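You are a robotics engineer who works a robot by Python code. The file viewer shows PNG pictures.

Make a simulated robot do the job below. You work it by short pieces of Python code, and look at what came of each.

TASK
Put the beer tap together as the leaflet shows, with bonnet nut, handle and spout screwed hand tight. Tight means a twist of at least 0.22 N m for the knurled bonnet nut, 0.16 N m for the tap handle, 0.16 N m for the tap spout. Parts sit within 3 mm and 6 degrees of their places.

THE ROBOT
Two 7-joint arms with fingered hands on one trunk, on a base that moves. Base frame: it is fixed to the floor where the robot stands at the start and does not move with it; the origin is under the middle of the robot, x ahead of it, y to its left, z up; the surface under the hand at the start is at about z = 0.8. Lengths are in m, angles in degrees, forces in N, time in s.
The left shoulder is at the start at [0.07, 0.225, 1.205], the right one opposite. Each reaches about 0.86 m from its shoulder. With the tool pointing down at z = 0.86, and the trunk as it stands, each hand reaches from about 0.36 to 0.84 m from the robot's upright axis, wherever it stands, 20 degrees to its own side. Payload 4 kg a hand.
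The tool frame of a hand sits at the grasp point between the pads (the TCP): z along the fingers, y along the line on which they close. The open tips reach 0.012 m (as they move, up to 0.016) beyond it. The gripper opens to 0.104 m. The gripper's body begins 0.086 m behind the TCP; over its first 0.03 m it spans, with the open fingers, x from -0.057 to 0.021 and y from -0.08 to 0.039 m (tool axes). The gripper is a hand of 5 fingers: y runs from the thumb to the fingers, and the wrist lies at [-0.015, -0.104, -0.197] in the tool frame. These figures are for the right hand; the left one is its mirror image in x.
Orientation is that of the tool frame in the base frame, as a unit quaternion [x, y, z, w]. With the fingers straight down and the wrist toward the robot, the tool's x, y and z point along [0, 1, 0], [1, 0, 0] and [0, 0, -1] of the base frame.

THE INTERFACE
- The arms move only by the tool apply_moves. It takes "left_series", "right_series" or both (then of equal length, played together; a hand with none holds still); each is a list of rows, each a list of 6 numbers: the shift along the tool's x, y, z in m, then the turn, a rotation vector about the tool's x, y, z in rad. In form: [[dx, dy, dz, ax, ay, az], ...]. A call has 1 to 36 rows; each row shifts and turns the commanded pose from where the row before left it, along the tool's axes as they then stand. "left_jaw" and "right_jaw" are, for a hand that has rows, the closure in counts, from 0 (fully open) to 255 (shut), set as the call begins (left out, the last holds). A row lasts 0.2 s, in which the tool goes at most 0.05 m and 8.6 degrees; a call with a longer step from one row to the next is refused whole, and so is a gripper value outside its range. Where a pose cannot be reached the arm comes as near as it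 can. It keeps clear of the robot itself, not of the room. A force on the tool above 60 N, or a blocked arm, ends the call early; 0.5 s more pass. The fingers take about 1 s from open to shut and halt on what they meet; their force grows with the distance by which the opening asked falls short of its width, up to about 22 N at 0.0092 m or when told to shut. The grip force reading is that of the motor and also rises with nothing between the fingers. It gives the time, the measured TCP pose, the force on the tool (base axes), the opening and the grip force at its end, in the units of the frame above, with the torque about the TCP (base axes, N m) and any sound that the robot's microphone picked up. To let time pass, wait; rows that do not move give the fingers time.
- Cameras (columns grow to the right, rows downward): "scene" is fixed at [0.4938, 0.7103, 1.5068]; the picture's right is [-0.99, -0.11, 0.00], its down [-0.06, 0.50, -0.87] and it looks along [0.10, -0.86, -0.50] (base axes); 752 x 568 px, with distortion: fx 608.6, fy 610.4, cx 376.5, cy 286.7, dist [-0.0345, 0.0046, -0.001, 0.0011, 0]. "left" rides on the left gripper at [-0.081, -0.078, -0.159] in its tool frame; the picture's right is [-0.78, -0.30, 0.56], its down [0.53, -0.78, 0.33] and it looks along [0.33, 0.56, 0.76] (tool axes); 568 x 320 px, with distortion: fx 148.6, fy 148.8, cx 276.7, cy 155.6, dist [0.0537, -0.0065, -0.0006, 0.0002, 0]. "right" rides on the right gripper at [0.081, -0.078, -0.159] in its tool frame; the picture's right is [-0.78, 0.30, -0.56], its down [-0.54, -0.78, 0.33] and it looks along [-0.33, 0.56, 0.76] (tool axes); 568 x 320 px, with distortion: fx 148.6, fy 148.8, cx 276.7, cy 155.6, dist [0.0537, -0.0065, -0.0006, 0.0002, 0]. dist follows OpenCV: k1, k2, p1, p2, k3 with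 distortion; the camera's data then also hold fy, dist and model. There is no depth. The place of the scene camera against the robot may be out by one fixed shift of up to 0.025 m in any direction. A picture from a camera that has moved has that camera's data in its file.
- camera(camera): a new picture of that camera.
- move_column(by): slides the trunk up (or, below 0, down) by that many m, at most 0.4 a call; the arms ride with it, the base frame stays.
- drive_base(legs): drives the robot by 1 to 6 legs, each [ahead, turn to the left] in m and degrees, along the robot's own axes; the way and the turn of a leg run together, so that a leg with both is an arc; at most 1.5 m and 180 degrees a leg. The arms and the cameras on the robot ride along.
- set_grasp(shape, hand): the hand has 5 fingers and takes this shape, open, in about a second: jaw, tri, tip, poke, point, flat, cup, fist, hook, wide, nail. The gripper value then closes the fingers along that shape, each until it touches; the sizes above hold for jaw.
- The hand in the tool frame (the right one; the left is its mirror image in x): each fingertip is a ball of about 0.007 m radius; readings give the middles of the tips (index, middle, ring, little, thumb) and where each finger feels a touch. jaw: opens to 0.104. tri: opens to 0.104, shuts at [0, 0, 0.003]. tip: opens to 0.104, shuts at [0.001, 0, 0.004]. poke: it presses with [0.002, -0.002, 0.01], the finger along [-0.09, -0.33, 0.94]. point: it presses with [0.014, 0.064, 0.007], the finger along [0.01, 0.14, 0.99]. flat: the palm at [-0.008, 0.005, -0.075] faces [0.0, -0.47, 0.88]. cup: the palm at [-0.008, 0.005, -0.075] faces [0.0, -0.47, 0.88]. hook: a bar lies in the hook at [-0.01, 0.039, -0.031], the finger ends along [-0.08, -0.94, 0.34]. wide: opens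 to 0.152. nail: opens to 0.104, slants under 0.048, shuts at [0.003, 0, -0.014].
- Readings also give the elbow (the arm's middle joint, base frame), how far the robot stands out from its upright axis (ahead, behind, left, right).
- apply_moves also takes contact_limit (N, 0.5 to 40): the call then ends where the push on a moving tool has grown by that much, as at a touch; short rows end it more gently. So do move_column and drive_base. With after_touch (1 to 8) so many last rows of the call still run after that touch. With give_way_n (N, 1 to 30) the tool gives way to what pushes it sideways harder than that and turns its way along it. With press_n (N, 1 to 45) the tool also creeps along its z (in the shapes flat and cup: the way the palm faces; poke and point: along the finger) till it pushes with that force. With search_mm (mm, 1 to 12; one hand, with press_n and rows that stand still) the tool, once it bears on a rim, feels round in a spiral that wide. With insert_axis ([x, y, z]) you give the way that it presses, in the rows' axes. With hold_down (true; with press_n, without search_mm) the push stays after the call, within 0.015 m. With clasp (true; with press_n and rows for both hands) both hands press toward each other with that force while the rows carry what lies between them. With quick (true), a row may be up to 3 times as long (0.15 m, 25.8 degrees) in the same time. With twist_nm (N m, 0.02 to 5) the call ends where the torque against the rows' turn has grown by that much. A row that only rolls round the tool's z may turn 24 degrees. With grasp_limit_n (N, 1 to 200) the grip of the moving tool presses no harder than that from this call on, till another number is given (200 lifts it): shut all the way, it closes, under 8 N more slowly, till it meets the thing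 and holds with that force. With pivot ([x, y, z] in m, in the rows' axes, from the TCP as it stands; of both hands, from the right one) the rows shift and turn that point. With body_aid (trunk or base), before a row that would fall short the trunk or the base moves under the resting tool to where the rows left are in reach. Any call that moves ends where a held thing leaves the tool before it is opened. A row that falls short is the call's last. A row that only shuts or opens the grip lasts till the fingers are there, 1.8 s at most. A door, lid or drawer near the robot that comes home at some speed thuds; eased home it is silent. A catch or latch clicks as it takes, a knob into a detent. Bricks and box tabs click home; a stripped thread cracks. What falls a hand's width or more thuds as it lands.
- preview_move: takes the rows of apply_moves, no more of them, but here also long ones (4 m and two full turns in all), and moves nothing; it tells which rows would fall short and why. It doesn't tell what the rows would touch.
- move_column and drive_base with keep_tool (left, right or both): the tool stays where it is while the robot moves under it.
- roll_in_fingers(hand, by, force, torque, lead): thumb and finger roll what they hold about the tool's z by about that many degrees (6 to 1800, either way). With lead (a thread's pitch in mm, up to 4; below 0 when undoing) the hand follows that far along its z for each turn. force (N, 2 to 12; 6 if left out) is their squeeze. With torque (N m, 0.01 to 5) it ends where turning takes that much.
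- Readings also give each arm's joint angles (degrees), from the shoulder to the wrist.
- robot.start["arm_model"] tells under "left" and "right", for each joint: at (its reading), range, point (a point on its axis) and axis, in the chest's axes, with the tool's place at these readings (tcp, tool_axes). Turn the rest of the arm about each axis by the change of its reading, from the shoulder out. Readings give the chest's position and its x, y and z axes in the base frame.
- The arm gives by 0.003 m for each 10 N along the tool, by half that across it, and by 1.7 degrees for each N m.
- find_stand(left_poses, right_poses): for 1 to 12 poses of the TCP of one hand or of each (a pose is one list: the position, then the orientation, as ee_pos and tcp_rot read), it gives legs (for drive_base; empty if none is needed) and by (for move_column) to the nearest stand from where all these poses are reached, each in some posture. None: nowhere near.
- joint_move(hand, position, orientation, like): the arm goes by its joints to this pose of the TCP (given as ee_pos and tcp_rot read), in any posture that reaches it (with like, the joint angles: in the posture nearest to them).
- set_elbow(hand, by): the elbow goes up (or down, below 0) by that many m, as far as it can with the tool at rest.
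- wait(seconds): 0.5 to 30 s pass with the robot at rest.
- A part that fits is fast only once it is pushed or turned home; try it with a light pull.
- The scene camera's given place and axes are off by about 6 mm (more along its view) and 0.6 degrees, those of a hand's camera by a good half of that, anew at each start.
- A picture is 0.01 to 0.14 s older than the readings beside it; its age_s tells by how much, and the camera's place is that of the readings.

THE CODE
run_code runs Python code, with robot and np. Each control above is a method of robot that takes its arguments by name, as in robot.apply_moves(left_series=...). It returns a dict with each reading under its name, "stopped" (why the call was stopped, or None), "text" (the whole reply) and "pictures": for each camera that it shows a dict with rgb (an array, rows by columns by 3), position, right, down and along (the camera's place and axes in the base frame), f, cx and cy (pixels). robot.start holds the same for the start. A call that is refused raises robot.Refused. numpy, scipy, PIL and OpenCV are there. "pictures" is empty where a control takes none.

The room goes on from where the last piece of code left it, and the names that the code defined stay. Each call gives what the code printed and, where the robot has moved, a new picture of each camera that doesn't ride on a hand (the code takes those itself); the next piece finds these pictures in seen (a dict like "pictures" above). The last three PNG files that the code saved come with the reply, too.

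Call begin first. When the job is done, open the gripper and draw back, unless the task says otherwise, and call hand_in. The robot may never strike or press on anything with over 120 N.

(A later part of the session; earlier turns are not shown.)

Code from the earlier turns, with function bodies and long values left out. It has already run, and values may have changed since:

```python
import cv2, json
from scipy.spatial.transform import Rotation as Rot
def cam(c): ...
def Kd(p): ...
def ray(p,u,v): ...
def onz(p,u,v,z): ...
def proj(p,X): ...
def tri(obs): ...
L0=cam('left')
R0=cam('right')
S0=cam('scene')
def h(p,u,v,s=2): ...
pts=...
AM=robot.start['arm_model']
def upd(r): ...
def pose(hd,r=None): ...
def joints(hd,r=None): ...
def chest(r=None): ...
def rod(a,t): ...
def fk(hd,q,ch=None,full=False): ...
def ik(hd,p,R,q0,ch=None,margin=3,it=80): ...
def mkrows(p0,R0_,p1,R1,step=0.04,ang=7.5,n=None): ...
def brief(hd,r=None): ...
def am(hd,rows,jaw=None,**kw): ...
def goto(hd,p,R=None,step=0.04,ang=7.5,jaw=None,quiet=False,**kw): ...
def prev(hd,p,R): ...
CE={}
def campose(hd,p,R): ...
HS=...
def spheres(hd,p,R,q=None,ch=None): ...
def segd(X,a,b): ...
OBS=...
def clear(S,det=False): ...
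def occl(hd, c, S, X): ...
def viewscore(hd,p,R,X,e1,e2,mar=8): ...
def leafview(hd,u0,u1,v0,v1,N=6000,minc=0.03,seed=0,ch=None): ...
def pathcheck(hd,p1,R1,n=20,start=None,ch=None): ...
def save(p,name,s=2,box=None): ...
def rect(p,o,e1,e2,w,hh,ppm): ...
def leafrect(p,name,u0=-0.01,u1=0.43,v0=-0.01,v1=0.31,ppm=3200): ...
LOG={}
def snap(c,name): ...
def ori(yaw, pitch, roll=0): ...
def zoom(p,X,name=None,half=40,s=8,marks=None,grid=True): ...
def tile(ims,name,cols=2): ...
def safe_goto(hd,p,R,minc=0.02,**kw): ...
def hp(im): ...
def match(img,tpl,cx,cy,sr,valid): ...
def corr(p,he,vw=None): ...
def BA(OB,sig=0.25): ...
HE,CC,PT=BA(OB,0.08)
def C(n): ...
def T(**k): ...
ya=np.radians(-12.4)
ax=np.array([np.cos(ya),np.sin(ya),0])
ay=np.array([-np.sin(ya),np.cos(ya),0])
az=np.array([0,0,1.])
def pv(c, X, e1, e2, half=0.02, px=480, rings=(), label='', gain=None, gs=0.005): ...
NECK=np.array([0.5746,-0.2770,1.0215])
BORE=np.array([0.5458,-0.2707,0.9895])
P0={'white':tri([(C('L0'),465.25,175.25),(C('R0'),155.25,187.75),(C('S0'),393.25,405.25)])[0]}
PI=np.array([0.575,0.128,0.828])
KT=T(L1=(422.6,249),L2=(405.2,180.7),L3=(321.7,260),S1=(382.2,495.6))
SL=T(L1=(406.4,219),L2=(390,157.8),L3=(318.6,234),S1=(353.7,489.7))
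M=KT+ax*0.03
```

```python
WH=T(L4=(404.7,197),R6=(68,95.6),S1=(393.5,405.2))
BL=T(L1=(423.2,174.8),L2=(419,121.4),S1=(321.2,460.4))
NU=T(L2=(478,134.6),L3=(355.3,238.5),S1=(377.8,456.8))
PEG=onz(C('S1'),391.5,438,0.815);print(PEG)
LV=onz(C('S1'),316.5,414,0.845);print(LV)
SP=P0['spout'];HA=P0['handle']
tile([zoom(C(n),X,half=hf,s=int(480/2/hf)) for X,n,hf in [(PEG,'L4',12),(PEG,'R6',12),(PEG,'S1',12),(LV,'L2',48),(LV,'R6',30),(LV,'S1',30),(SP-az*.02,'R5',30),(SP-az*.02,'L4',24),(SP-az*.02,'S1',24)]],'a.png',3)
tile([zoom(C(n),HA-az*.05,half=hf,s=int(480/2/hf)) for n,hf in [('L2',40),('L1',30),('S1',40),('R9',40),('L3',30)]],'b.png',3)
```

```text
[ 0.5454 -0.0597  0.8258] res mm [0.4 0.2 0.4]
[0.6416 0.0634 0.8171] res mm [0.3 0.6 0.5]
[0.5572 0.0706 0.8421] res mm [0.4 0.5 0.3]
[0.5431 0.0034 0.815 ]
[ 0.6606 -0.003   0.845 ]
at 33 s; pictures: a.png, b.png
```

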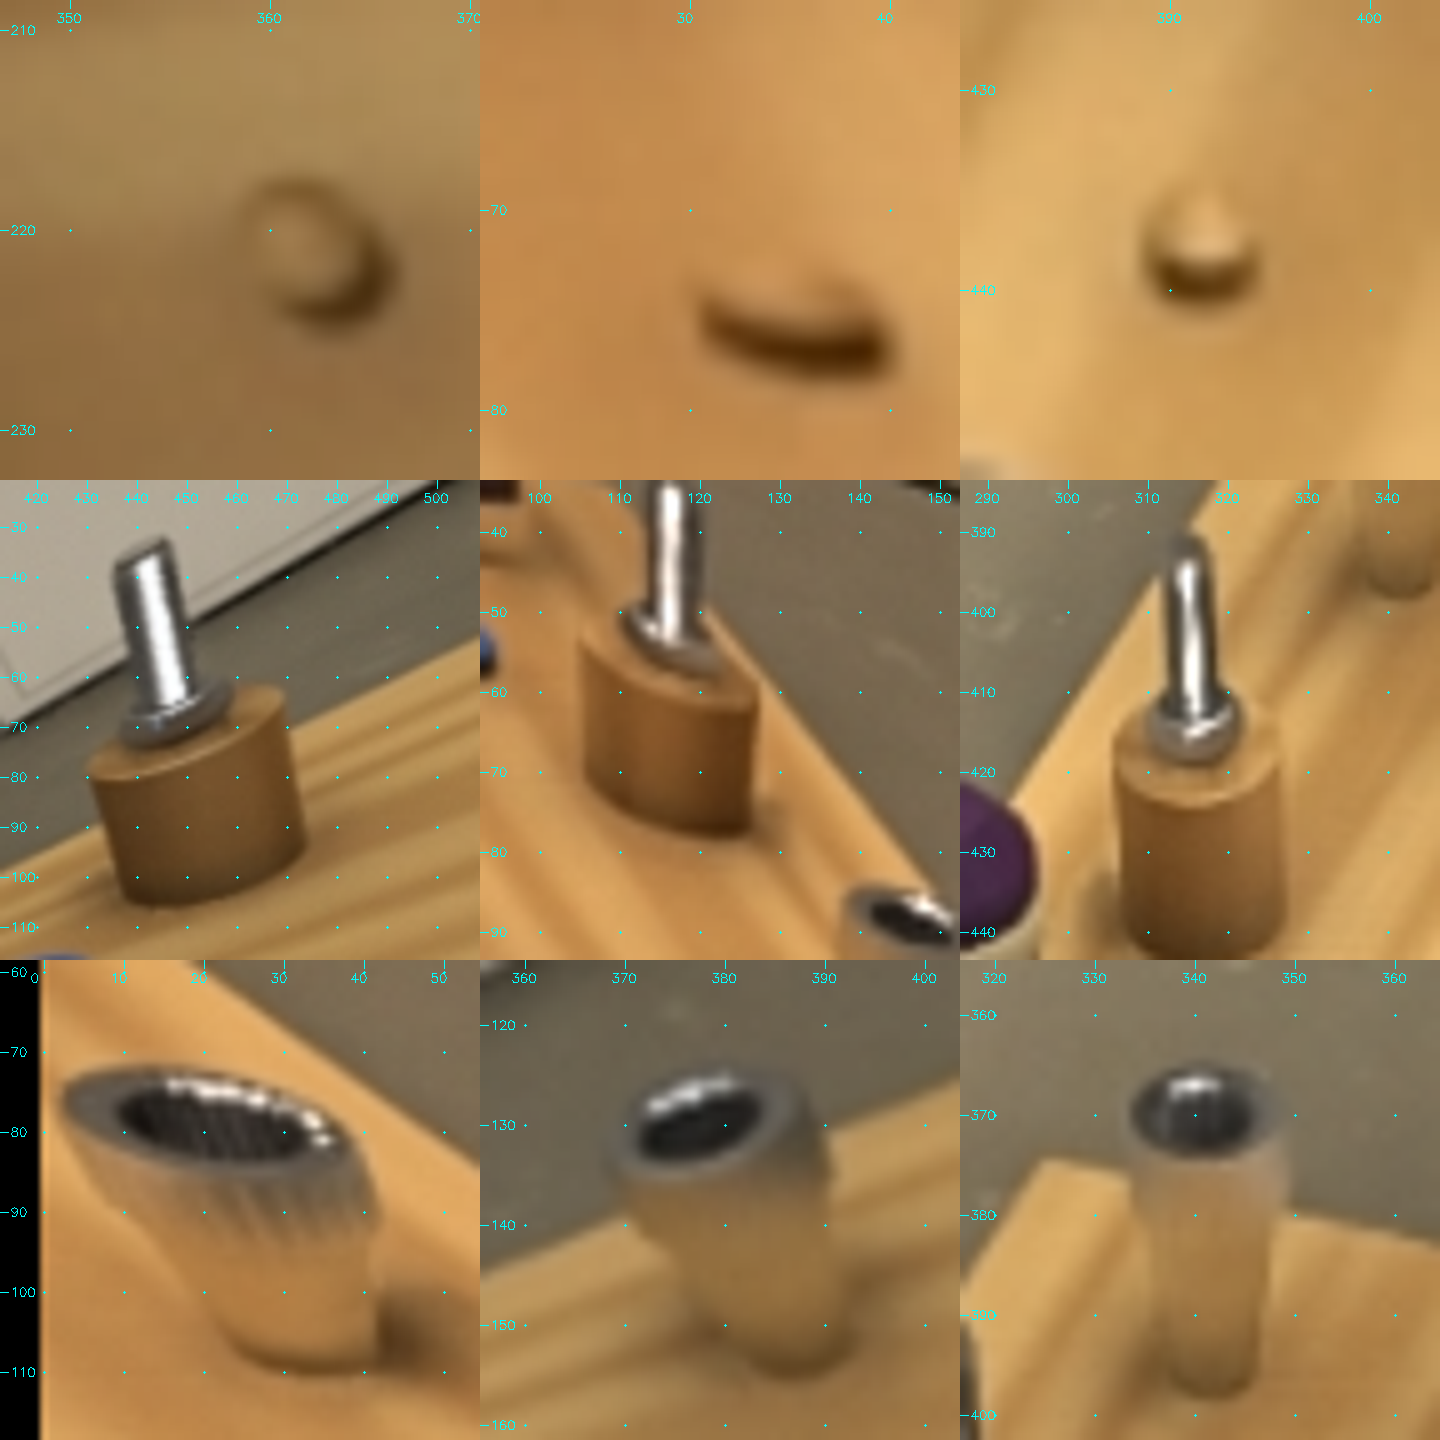

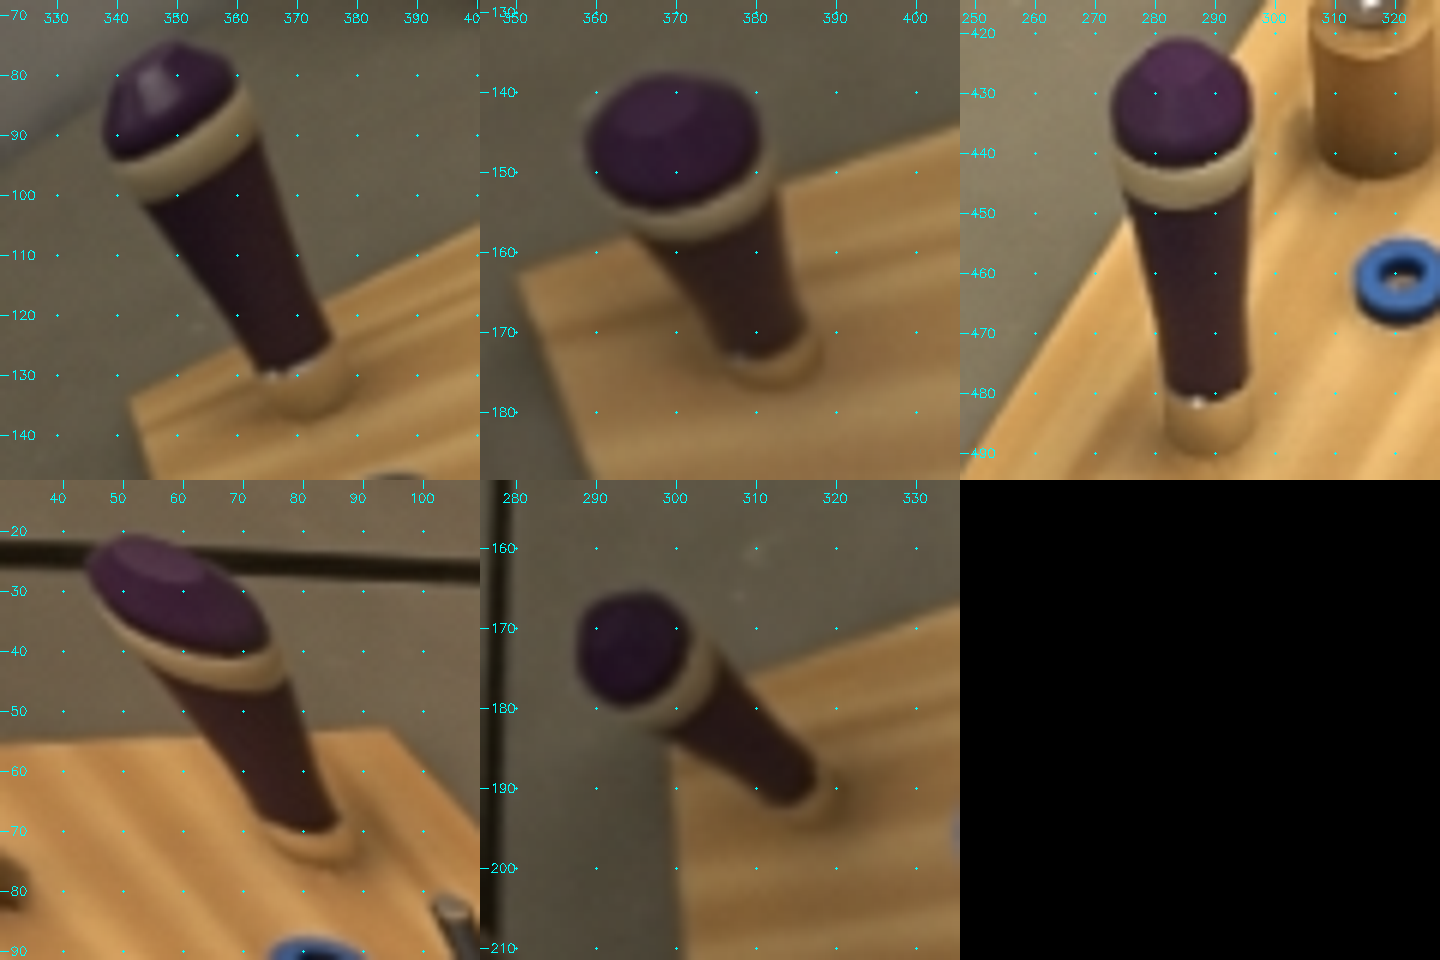

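```python
SP=T(R5=(21,78.7),L4=(377.5,129.3),S1=(340.6,369.7))
LVT=T(L2=(440.5,35),S1=(314.7,392),R9=(104.7,83.3))
HA=T(L1=(367.5,141.5),S1=(284,424.5),R9=(55.5,24.7))
def side(n,X,half=0.03,px=480,**k):
    c=C(n) if isinstance(n,str) else n; d=X-c['position'];d[2]=0;d/=np.linalg.norm(d)
    return pv(c,X,np.cross(d,az),az,half,px,label='%s z=%.4f'%(n if isinstance(n,str) else '',X[2]),**k)
def at(X,z): return np.array([X[0],X[1],z])
tile([pv(C('L4'),WH,-ay,ax,rings=(0.005,0.012)),pv(C('L1'),BL,-ay,ax,rings=(0.005,0.011)),pv(C('L2'),NU,-ay,ax,rings=(0.006,0.015,0.017)),side('R6',at(WH,0.82),0.02),side('L2',at(BL,0.815),0.02),side('L2',at(NU,0.83),0.03),side('L2',at(LVT,0.85),0.045),side('R5',at(SP,0.84),0.04),side('L2',at(HA,0.87),0.065)],'a.png',3)
tile([pv(C('S0'),NECK-az*0.02,ax,az,0.07,700),pv(C('R6'),NECK-az*0.02,ax,az,0.07,700),side('L6',BORE+ax*0.012-az*0.02,0.03,700),pv(C('R9'),at(NECK,0.99)+ax*0.03,ax,ay,0.07,700)],'b.png',2)
```

```text
[ 0.6364 -0.0918  0.8643] res mm [0.4 0.4 0.5]
[0.6581 0.0104 0.9002] res mm [1.1 0.4 1.4]
[0.6788 0.1085 0.924 ] res mm [0.2 0.5 0.3]
at 33 s; pictures: a.png, b.png
```

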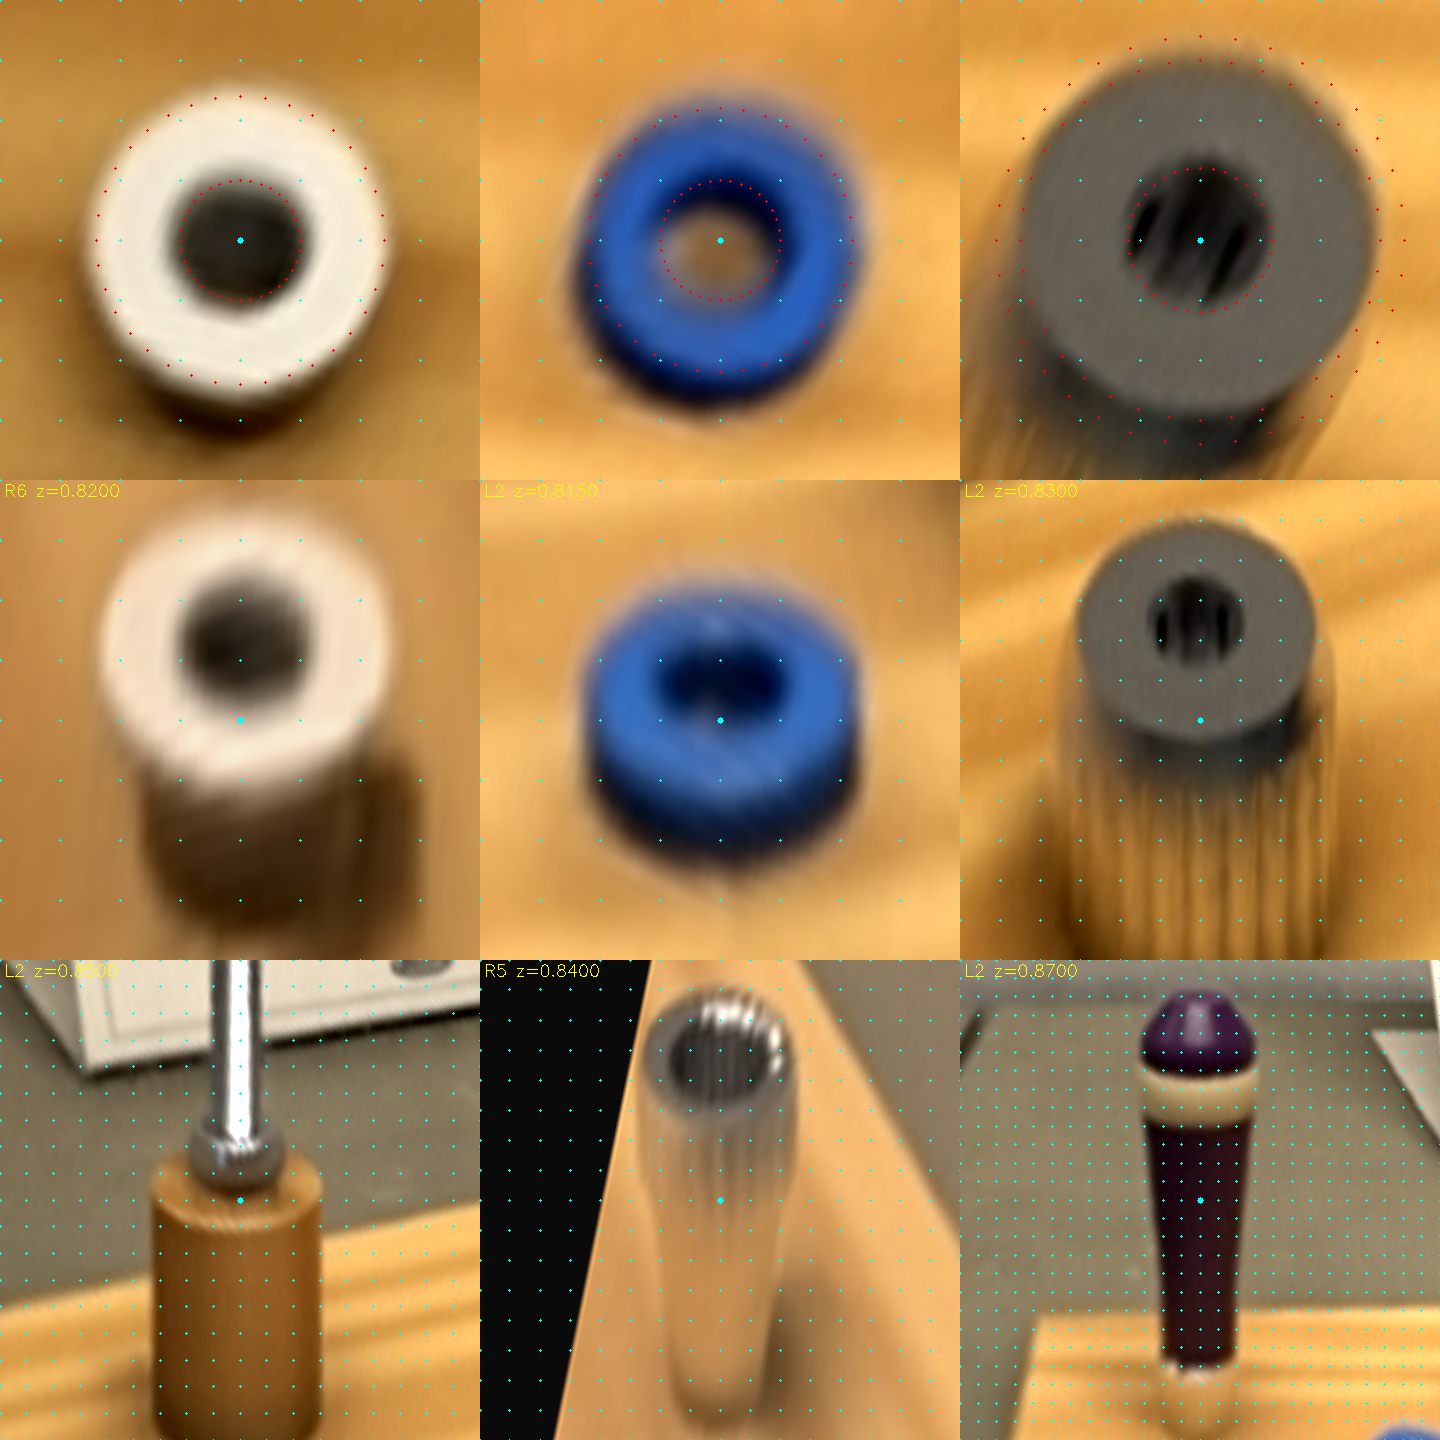

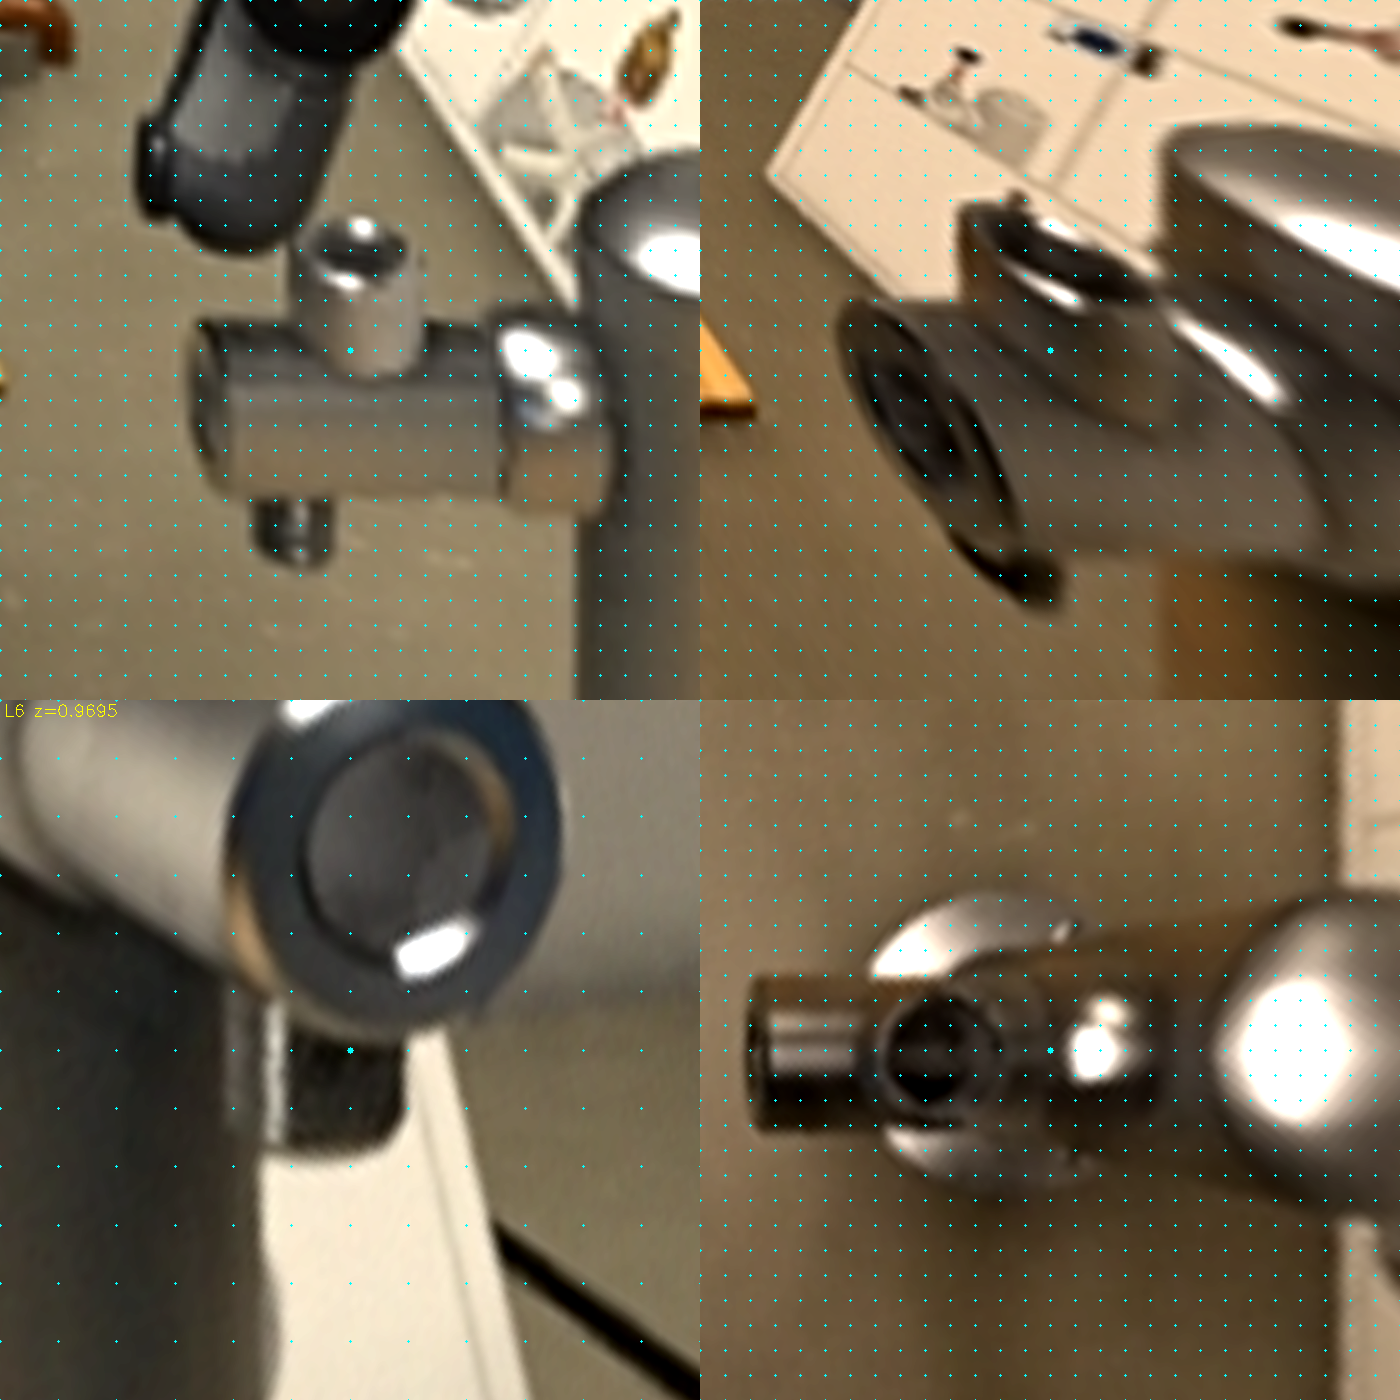

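```python
KN=np.array([0.5444,0.1378,0.828]);YAW=-12.3
def ikall(hd,p,R,ch=None,N=14,seed=0,margin=4):
    rng=np.random.default_rng(seed);out=[]
    for i in range(N):
        q0=np.r_[rng.uniform(20,100),rng.uniform(5,70),rng.uniform(-100,-20),rng.uniform(40,120),rng.uniform(-150,150),rng.uniform(-100,100),rng.uniform(-150,150)]
        q,e=ik(hd,p,R,q0,ch,margin=margin,it=60)
        if e<1e-3: out.append(q)
    return out
def marg(hd,q):
    rg=np.array(AM[hd]['range']);return np.minimum(q-rg[:,0],rg[:,1]-q).min()
for hd,roll in [('right',90),('left',-90)]:
  for pitch in [0,30,45,60]:
    R=ori(YAW,pitch,roll)
    if pitch==0: print(hd,'y',R[:,1],'x',R[:,0])
    for nm,p in [('pick',KN),('pre',BORE-ax*0.085),('in',BORE-ax*0.01)]:
        s=ikall(hd,p,R)
        b=max(s,key=lambda q:marg(hd,q)) if s else None
        print(hd,pitch,nm,len(s),None if b is None else (b.round(),round(marg(hd,b))))
```

```text
right y [-0.213 -0.977  0.   ] x [ 0.977 -0.213  0.   ]
right 0 pick 0 None
right 0 pre 7 (array([ 111.,   35., -121.,  108.,  -86.,  104.,  -11.]), 11)
right 0 in 8 (array([ 108.,   31., -120.,   91.,   90., -104.,  156.]), 11)
right 30 pick 0 None
right 30 pre 13 (array([ 110.,   35., -124.,  126., -108.,  105.,   21.]), 10)
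right 30 in 13 (array([ 103.,   37., -117.,  112., -115.,  105.,    6.]), 10)
right 45 pick 0 None
right 45 pre 13 (array([ 109.,   29., -131.,  131., -117.,  108.,   39.]), 7)
right 45 in 13 (array([  18.,   -7.,  -13.,  118.,  -57., -103.,  100.]), 12)
right 60 pick 0 None
right 60 pre 14 (array([ -4., -11., -20., 132., -70., -87., 113.]), 12)
right 60 in 14 (array([  13.,    6.,  -23.,  120.,  -54., -100.,  122.]), 15)
left y [0.213 0.977 0.   ] x [-0.977  0.213  0.   ]
left 0 pick 11 (array([  96.,    7., -134.,   82.,   85.,  -80.,  154.]), 13)
left 0 pre 0 None
left 0 in 0 None
left 30 pick 14 (array([ 12.,  -2., -28., 101., -40., -94., 107.]), 21)
left 30 pre 0 None
left 30 in 0 None
left 45 pick 14 (array([ 15.,  14., -45., 104., -34., -92., 134.]), 23)
left 45 pre 0 None
left 45 in 0 None
left 60 pick 13 (array([  1.,   6., -34., 102., -55., -70., 140.]), 29)
left 60 pre 0 None
left 60 in 0 None
at 33 s; pictures: none, as the robot has not moved
```

```python
for hd,roll in [('right',-90),('left',90)]:
  for pitch in [0,30,45,60]:
    R=ori(YAW,pitch,roll)
    for nm,p in [('pick',KN),('pre',BORE-ax*0.085),('in',BORE-ax*0.01)]:
        s=ikall(hd,p,R)
        b=max(s,key=lambda q:marg(hd,q)) if s else None
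        print(hd,pitch,nm,len(s),None if b is None else (b.round(),round(marg(hd,b))))
for sh in ['tri','tip','nail']:
    r=upd(robot.set_grasp(shape=sh,hand='right'));print(sh,'open',r['right_grip_width'],r['right_fingertips'])
    for j in [128,200,255]:
        r=am('right',[[0]*6]*3,jaw=j);print('  ',j,r['right_grip_width'],r['right_grip_force'],r['right_fingertips'])
        if j>=200: snap('right',sh+str(j))
tile([zoom(LOG[sh+str(j)],[272,190],half=60,s=4) for j in(200,255) for sh in ['tri','tip','nail']],'a.png',3)
```

```text
right 0 pick 10 (array([ 60.,   2., -75.,  64.,  72., -53., -25.]), 25)
right 0 pre 10 (array([ 72.,  70., -73., 108., 110., -65., -46.]), 36)
right 0 in 10 (array([ 91.,  61., -95.,  90., 121., -63., -58.]), 43)
right 30 pick 12 (array([ 58.,   6., -86.,  83.,  28., -49.,   1.]), 29)
right 30 pre 10 (array([ 27.,  75., -30., 129.,  77., -51., -42.]), 15)
right 30 in 10 (array([ 26.,  48., -11., 114.,  71., -76., -57.]), 30)
right 45 pick 5 (array([ 61.,   5., -98.,  86.,   7., -52.,  17.]), 28)
right 45 pre 9 (array([ 13.,  82., -26., 137.,  53., -35., -32.]), 7)
right 45 in 10 (array([ 18.,  61., -17., 122.,  64., -51., -55.]), 22)
right 60 pick 6 (array([ 51.,   5., -95.,  86., -16., -57.,  14.]), 28)
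right 60 pre 0 None
right 60 in 9 (array([ 20.,  74., -35., 127.,  36., -27., -34.]), 17)
left 0 pick 10 (array([ 70.,  36., -90.,  71., 116., -62., -80.]), 48)
left 0 pre 9 (array([ 90., -12., -95.,  61., 114., -54., -37.]), 11)
left 0 in 0 None
left 30 pick 14 (array([ 32.,  40., -42.,  95.,  78., -57., -85.]), 49)
left 30 pre 12 (array([ 70.,  -6., -77.,  88.,  52., -60., -21.]), 17)
left 30 in 10 (array([  72.,  -11.,  -74.,   68., -119.,   55.,  143.]), 12)
left 45 pick 10 (array([ 60.,  54., -92., 101.,  93., -14., -89.]), 43)
left 45 pre 12 (array([ 73.,  -3., -87.,  96.,  34., -54.,  -9.]), 20)
left 45 in 12 (array([ 72.,  -7., -82.,  79.,  43., -47., -24.]), 16)
left 60 pick 10 (array([  60.,   55., -101.,  102.,   83.,    7.,  -90.]), 42)
left 60 pre 5 (array([ 76.,  -3., -98., 101.,  11., -54.,   7.]), 20)
left 60 in 5 (array([ 74.,  -5., -92.,  86.,  18., -42.,  -6.]), 18)
tri open 0.102 [[0.0076, 0.0581, 0.0033], [-0.0097, 0.0586, 0.0047], [-0.0251, -0.0073, -0.0515], [-0.0359, -0.0087, -0.0542], [0.0, -0.0599, 0.002]]
   128 0.0509 0.1 [[0.0092, 0.0326, 0.0039], [-0.0091, 0.0327, 0.0033], [-0.0251, -0.0064, -0.0543], [-0.0379, -0.0075, -0.0621], [-0.0005, -0.0341, 0.003]]
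   200 0.0221 0.0 [[0.0091, 0.0185, 0.0047], [-0.009, 0.0182, 0.0036], [-0.0251, -0.0064, -0.0543], [-0.0361, -0.008, -0.0618], [0.0002, -0.0198, 0.0031]]
   255 0.0002 21.7 [[0.0093, 0.0016, 0.0045], [-0.0095, 0.0, 0.0025], [-0.0253, -0.0068, -0.0596], [-0.0359, -0.0083, -0.066], [0.0, -0.0002, 0.0013]]
tip open 0.0974 [[0.002, 0.0562, 0.0033], [-0.0088, -0.0046, -0.0449], [-0.0252, -0.0077, -0.057], [-0.0359, -0.0077, -0.0637], [-0.0003, -0.0566, 0.0032]]
   128 0.0509 0.0 [[-0.0001, 0.0337, 0.0039], [-0.009, -0.0038, -0.0472], [-0.0248, -0.0069, -0.0561], [-0.0374, -0.0078, -0.0619], [0.0002, -0.034, 0.0022]]
   200 0.0226 0.1 [[0.0005, 0.0179, 0.004], [-0.009, -0.0038, -0.0472], [-0.0247, -0.0067, -0.0558], [-0.0354, -0.0088, -0.0619], [0.0001, -0.0196, 0.0024]]
   255 0.0 21.9 [[0.002, 0.0019, 0.0031], [-0.0093, -0.0043, -0.053], [-0.0253, -0.0069, -0.0611], [-0.0365, -0.0064, -0.0669], [-0.0022, -0.005, 0.0024]]
nail open 0.0944 [[-0.0001, 0.0559, 0.0035], [-0.009, -0.0045, -0.048], [-0.0256, -0.0075, -0.0566], [-0.0356, -0.0094, -0.064], [0.0004, -0.056, 0.0028]]
   128 0.0524 0.1 [[-0.0003, 0.0316, -0.011], [-0.0097, -0.0038, -0.0474], [-0.0251, -0.0068, -0.0545], [-0.0354, -0.0082, -0.0618], [-0.0001, -0.0332, -0.012]]
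   200 0.0223 0.0 [[0.0031, 0.0168, -0.0138], [-0.0097, -0.0038, -0.0474], [-0.0251, -0.0068, -0.0545], [-0.0367, -0.0078, -0.0613], [0.0028, -0.0193, -0.015]]
   255 0.0003 22.1 [[0.0048, 0.0023, -0.0138], [-0.0092, -0.0039, -0.0498], [-0.0253, -0.0065, -0.0583], [-0.0358, -0.0081, -0.0635], [0.0022, -0.0063, -0.0157]]
at 51 s; pictures: scene, a.png
```

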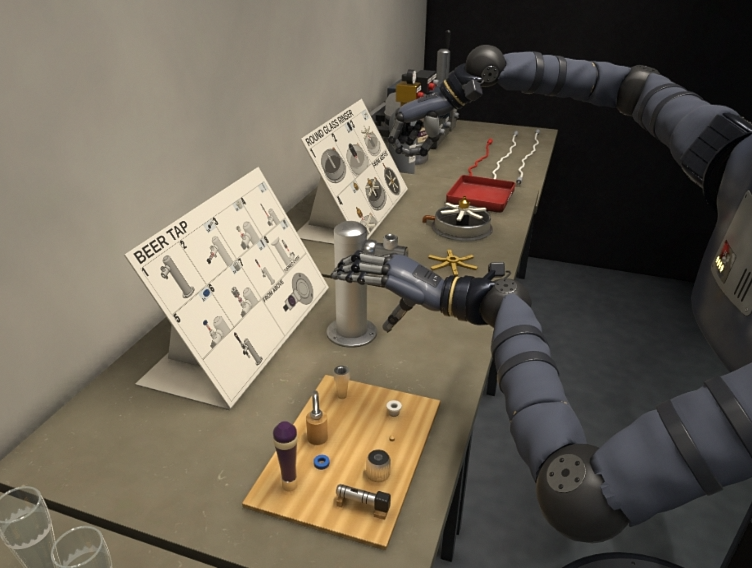

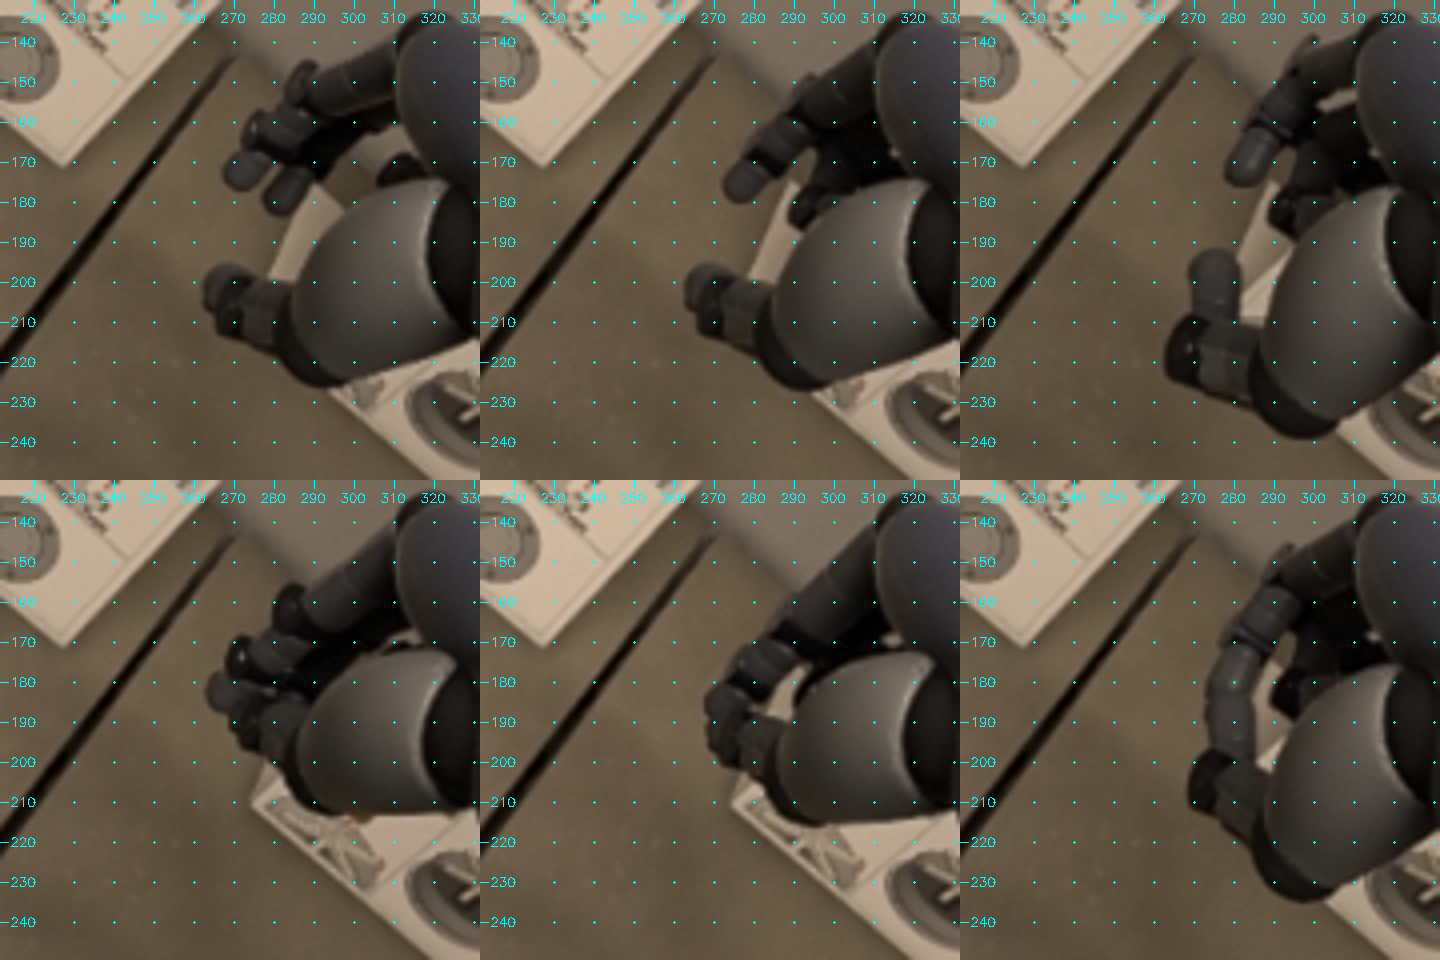

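```python
# nominal mounts, averaged over the logged pictures
for hd in ['left','right']:
    ts=[];Rs=[]
    for n,a in LOG.items():
        if a['cam']==hd and 'rd' in a:
            t,R=pose(hd,a['rd']);ts.append(R.T@(a['position']-t));Rs.append(R.T@np.stack([a['right'],a['down'],a['along']],1))
    print(hd,len(ts),np.mean(ts,0),np.std(ts,0)); CE[hd]=(np.array([-0.081 if hd=='left' else 0.081,-0.078,-0.159]),Rot.from_matrix(Rs).mean().as_matrix())
def toolcam(p,he=None):
    # the picture's camera, in its own tool frame
    hd=p['cam'];b=campose(hd,np.zeros(3),np.eye(3));b['rgb']=p['rgb'];b['cam']=hd
    return corr(b,HE[hd] if he is None else he)
def ballring(c,X,r):
    d=X-c['position'];d/=np.linalg.norm(d);e1=np.cross(d,[0,0,1.]) if abs(d[2])<0.9 else np.cross(d,[1.,0,0]);e1/=np.linalg.norm(e1);e2=np.cross(d,e1)
    t=np.radians(np.arange(0,360,15))[:,None];return X+r*(np.cos(t)*e1+np.sin(t)*e2)
ims=[]
for n in ['tri200','tip200','nail200']:
    a=LOG[n];c=toolcam(a);ft=np.array(a['rd']['right_fingertips'])
    ims.append(zoom(c,[278,188],half=30,s=8,marks=[ballring(c,x,0.007) for x in ft[[0,1,4]]]))
tile(ims,'a.png',3)
upd(robot.set_grasp(shape='tri',hand='right'))
R=ori(YAW,42,-90);p=np.array([0.52,-0.42,1.08])
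s=ikall('right',p,R);print(np.array(s).round())
```

```text
left 6 [-0.0823 -0.0789 -0.1588] [0.0004 0.0013 0.0004]
right 11 [ 0.0813 -0.0789 -0.1577] [0.0007 0.0003 0.0005]
[[ 132.   93. -126.  107.  -67.   47.   95.]
 [ -13.  136.  -23.  107. -140.  -32. -168.]
 [  29.   95.  -28.  107.  -59.   41.   90.]
 [  36.   94.  -34.  107.  -60.   42.   91.]
 [  -9.  128.  -20.  107.   21.   28.   27.]
 [  29.   95.  -28.  107.  121.  -41.  -90.]
 [  82.   92.  -77.  107.  116.  -45.  -87.]
 [ 148.   94. -140.  107.  112.  -49.  -85.]
 [ 107.   92. -102.  107.  -65.   46.   94.]
 [  38.   94.  -36.  107.  -60.   42.   91.]
 [  76.   92.  -71.  107.  116.  -45.  -87.]]
at 52 s; pictures: scene, a.png
```

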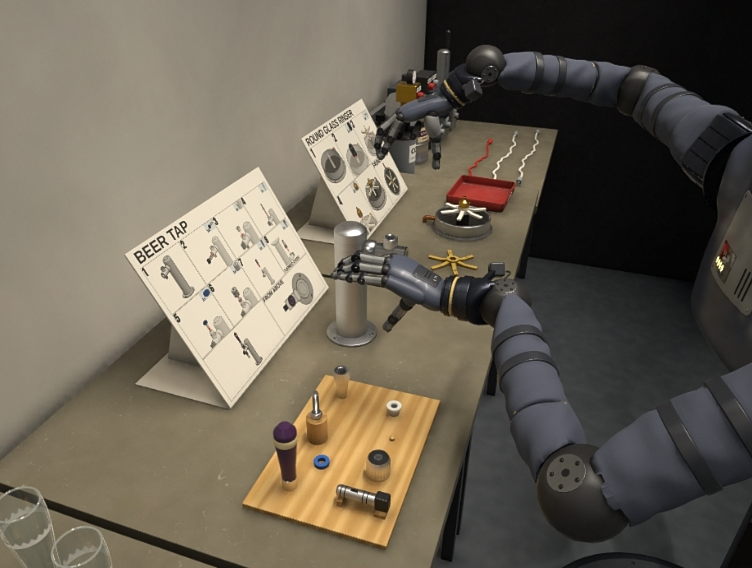

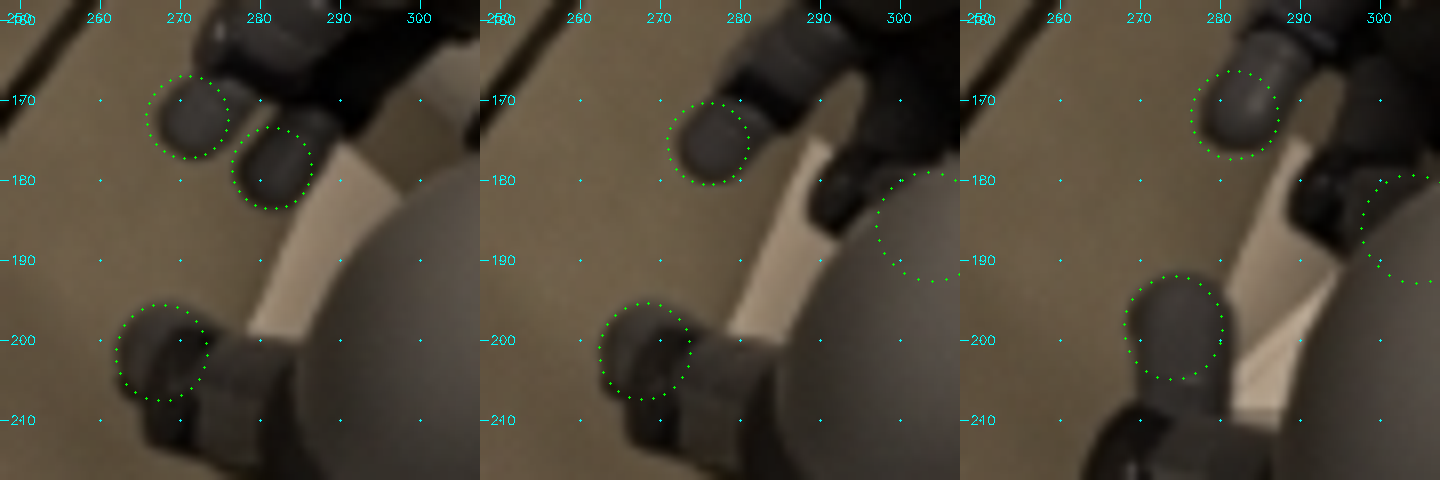

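```python
safe_goto('left',[0.56,0.0,1.05],ori(-15,35))
safe_goto('left',[0.52,0.42,1.0],ori(-10,25))
safe_goto('right',[0.50,-0.47,1.15],ori(0,10))
R=ori(YAW,42,-90);p=np.array([0.50,-0.45,1.15])
r=upd(robot.joint_move(hand='right',position=[float(x) for x in p],orientation=[float(x) for x in Rot.from_matrix(R).as_quat()],like=[70,80,-65,107,116,-50,-70]))
brief('right');print(r['text'][:200])
a=snap('right','R10');save(a,'a.png')
```

```text
left t 55.8 pos [ 0.5612 -0.0004  1.0493] F [0.2, -0.4, -1.0] M [-0.03, 0.0, 0.04] w 0.1038 gf 0.1 q [58.6, 27.2, -67.8, 121.9, 2.9, -78.6, 65.1] stop None
   err mm [ 1.2 -0.4 -0.7] deg 0.15
left t 59.3 pos [0.521  0.4198 1.0018] F [0.3, -0.6, -0.1] M [-0.02, -0.02, 0.0] w 0.1038 gf 0.1 q [39.9, 96.3, -57.3, 115.9, 42.3, -14.9, 48.9] stop None
   err mm [ 1.  -0.2  1.8] deg 0.23
right t 60.4 pos [ 0.4992 -0.4702  1.1501] F [0.0, 0.1, 0.3] M [-0.01, 0.02, -0.03] w 0.0967 gf 0.0 q [123.4, 91.6, -101.3, 108.3, -98.0, 66.1, -161.6] stop None
   err mm [-0.8 -0.2  0.1] deg 0.42
right t 66.2 pos [ 0.4998 -0.4496  1.1484] F [-0.6, -0.8, 0.7] M [-0.06, 0.0, 0.03] w 0.0967 gf 0.0 q [98.9, 94.6, -82.3, 103.6, 118.4, -58.3, -86.4] stop None
clock: 66.2
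left_ee_pos: [0.52, 0.4201, 1.0015]
left_tcp_rot: [0.747, 0.628, 0.142, 0.166]
left_contact_force: [-0.3, 1.2, 0.8]
left_moment: [-0.03, -0.01, 0.0]
left_grip_width: 0.1038
left_grip_force
at 66 s; pictures: scene, a.png
```

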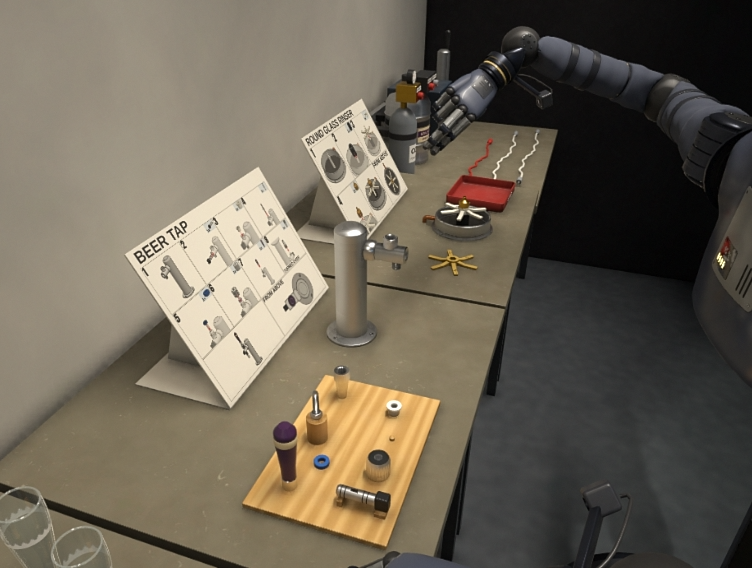

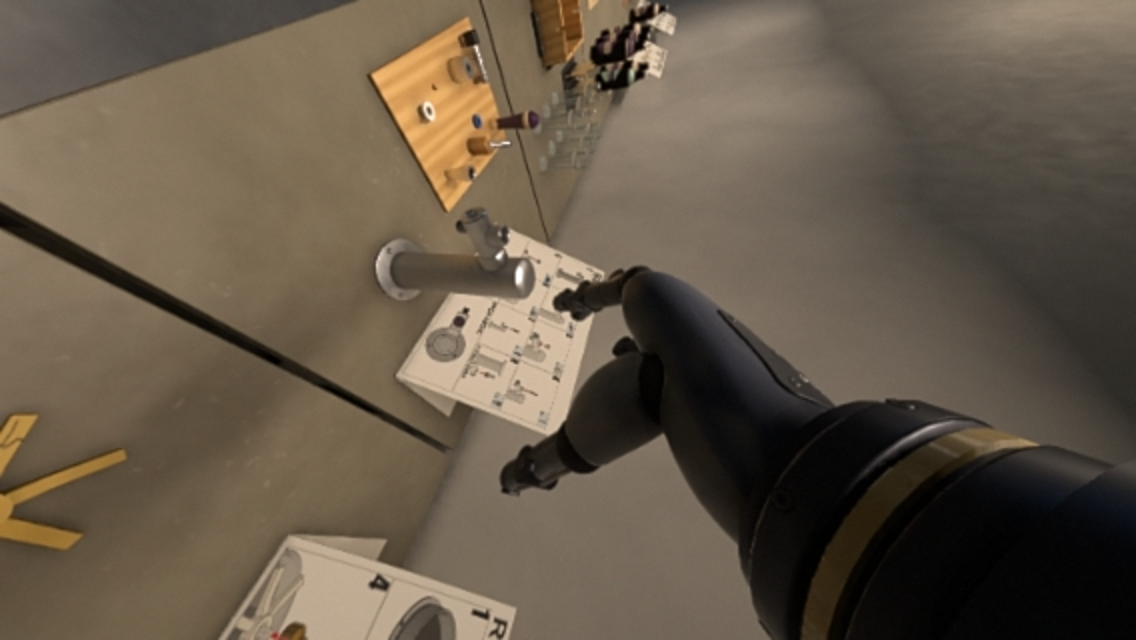

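```python
TW=(NECK+ax*0.074)[:2]
OBS['tower']=([*TW,0.8],[*TW,1.015],0.029);OBS['tap']=([*TW,0.9895],BORE+ax*0.01,0.02);OBS['neck']=(NECK-az*0.03,NECK-az*0.008,0.013)
OBS['nut']=(at(NU,0.8),at(NU,0.828),0.02);OBS['lever']=(at(LVT,0.8),at(LVT,0.89),0.016);OBS['spout']=(at(SP,0.8),at(SP,0.855),0.014);OBS['bush']=(at(WH,0.8),at(WH,0.816),0.014)
def sethand(w):
    global HS
    y=w/2+0.007
    HS=np.array([[0,-y,0.002,0.009],[0,-y*0.6-0.02,-0.035,0.014],[0,-0.04,-0.08,0.024],[0.009,y,0.003,0.008],[-0.009,y,0.003,0.008],[-0.03,0.02,-0.04,0.015],
 [0.009,y*0.5+0.032,-0.035,0.014],[-0.04,0.03,-0.06,0.016],[0.0,0.025,-0.085,0.025],[-0.035,0.02,-0.085,0.025],[-0.015,-0.03,-0.12,0.045],[-0.015,-0.07,-0.155,0.045],[-0.015,-0.12,-0.21,0.055],[0.088,-0.085,-0.168,0.028]])
sethand(0.045)
am('right',[[0]*6],jaw=150)
RP=ori(YAW,42,-90)
for n,p,R in [('R11',[0.48,-0.40,1.02],RP),('R12',BORE-ax*0.075,RP),('R13',[0.53,-0.1,1.03],ori(YAW+20,42,-90)),('R14',[0.53,0.10,0.95],RP)]:
    if safe_goto('right',p,R,step=0.035): snap('right',n)
    else: break
tile([cv2.resize(LOG[n]['rgb'],None,fx=1.3,fy=1.3,interpolation=cv2.INTER_CUBIC) for n in ['R11','R12','R13','R14'] if n in LOG],'a.png')
```

```text
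right t 71.6 pos [ 0.4785 -0.3995  1.02  ] F [-0.4, 0.7, 0.2] M [-0.03, 0.01, 0.0] w 0.043 gf 0.2 q [86.5, 98.8, -94.0, 116.9, 113.8, -33.7, -89.9] stop None
   err mm [-1.5  0.5  0. ] deg 0.25
right t 73.2 pos [ 0.4738 -0.2552  0.9887] F [0.4, -0.2, 1.1] M [0.02, -0.02, -0.02] w 0.043 gf 0.1 q [78.0, 84.2, -92.5, 133.4, 55.4, -29.8, -26.9] stop None
   err mm [ 1.2504 -0.6051 -0.8   ] deg 0.39
right t 74.8 pos [ 0.5294 -0.1     1.0313] F [-0.5, 0.5, -0.5] M [0.01, 0.03, 0.0] w 0.043 gf 0.0 q [87.8, 56.4, -93.4, 120.1, 75.3, -33.2, -42.3] stop None
   err mm [-0.6  0.   1.3] deg 0.28
right t 76.8 pos [0.5282 0.0999 0.9485] F [1.3, -0.7, -0.4] M [0.01, 0.01, 0.01] w 0.043 gf 0.2 q [69.1, 14.3, -88.7, 105.6, 22.0, -63.4, 9.7] stop None
   err mm [-1.8 -0.1 -1.5] deg 0.25
at 77 s; pictures: scene, a.png
```

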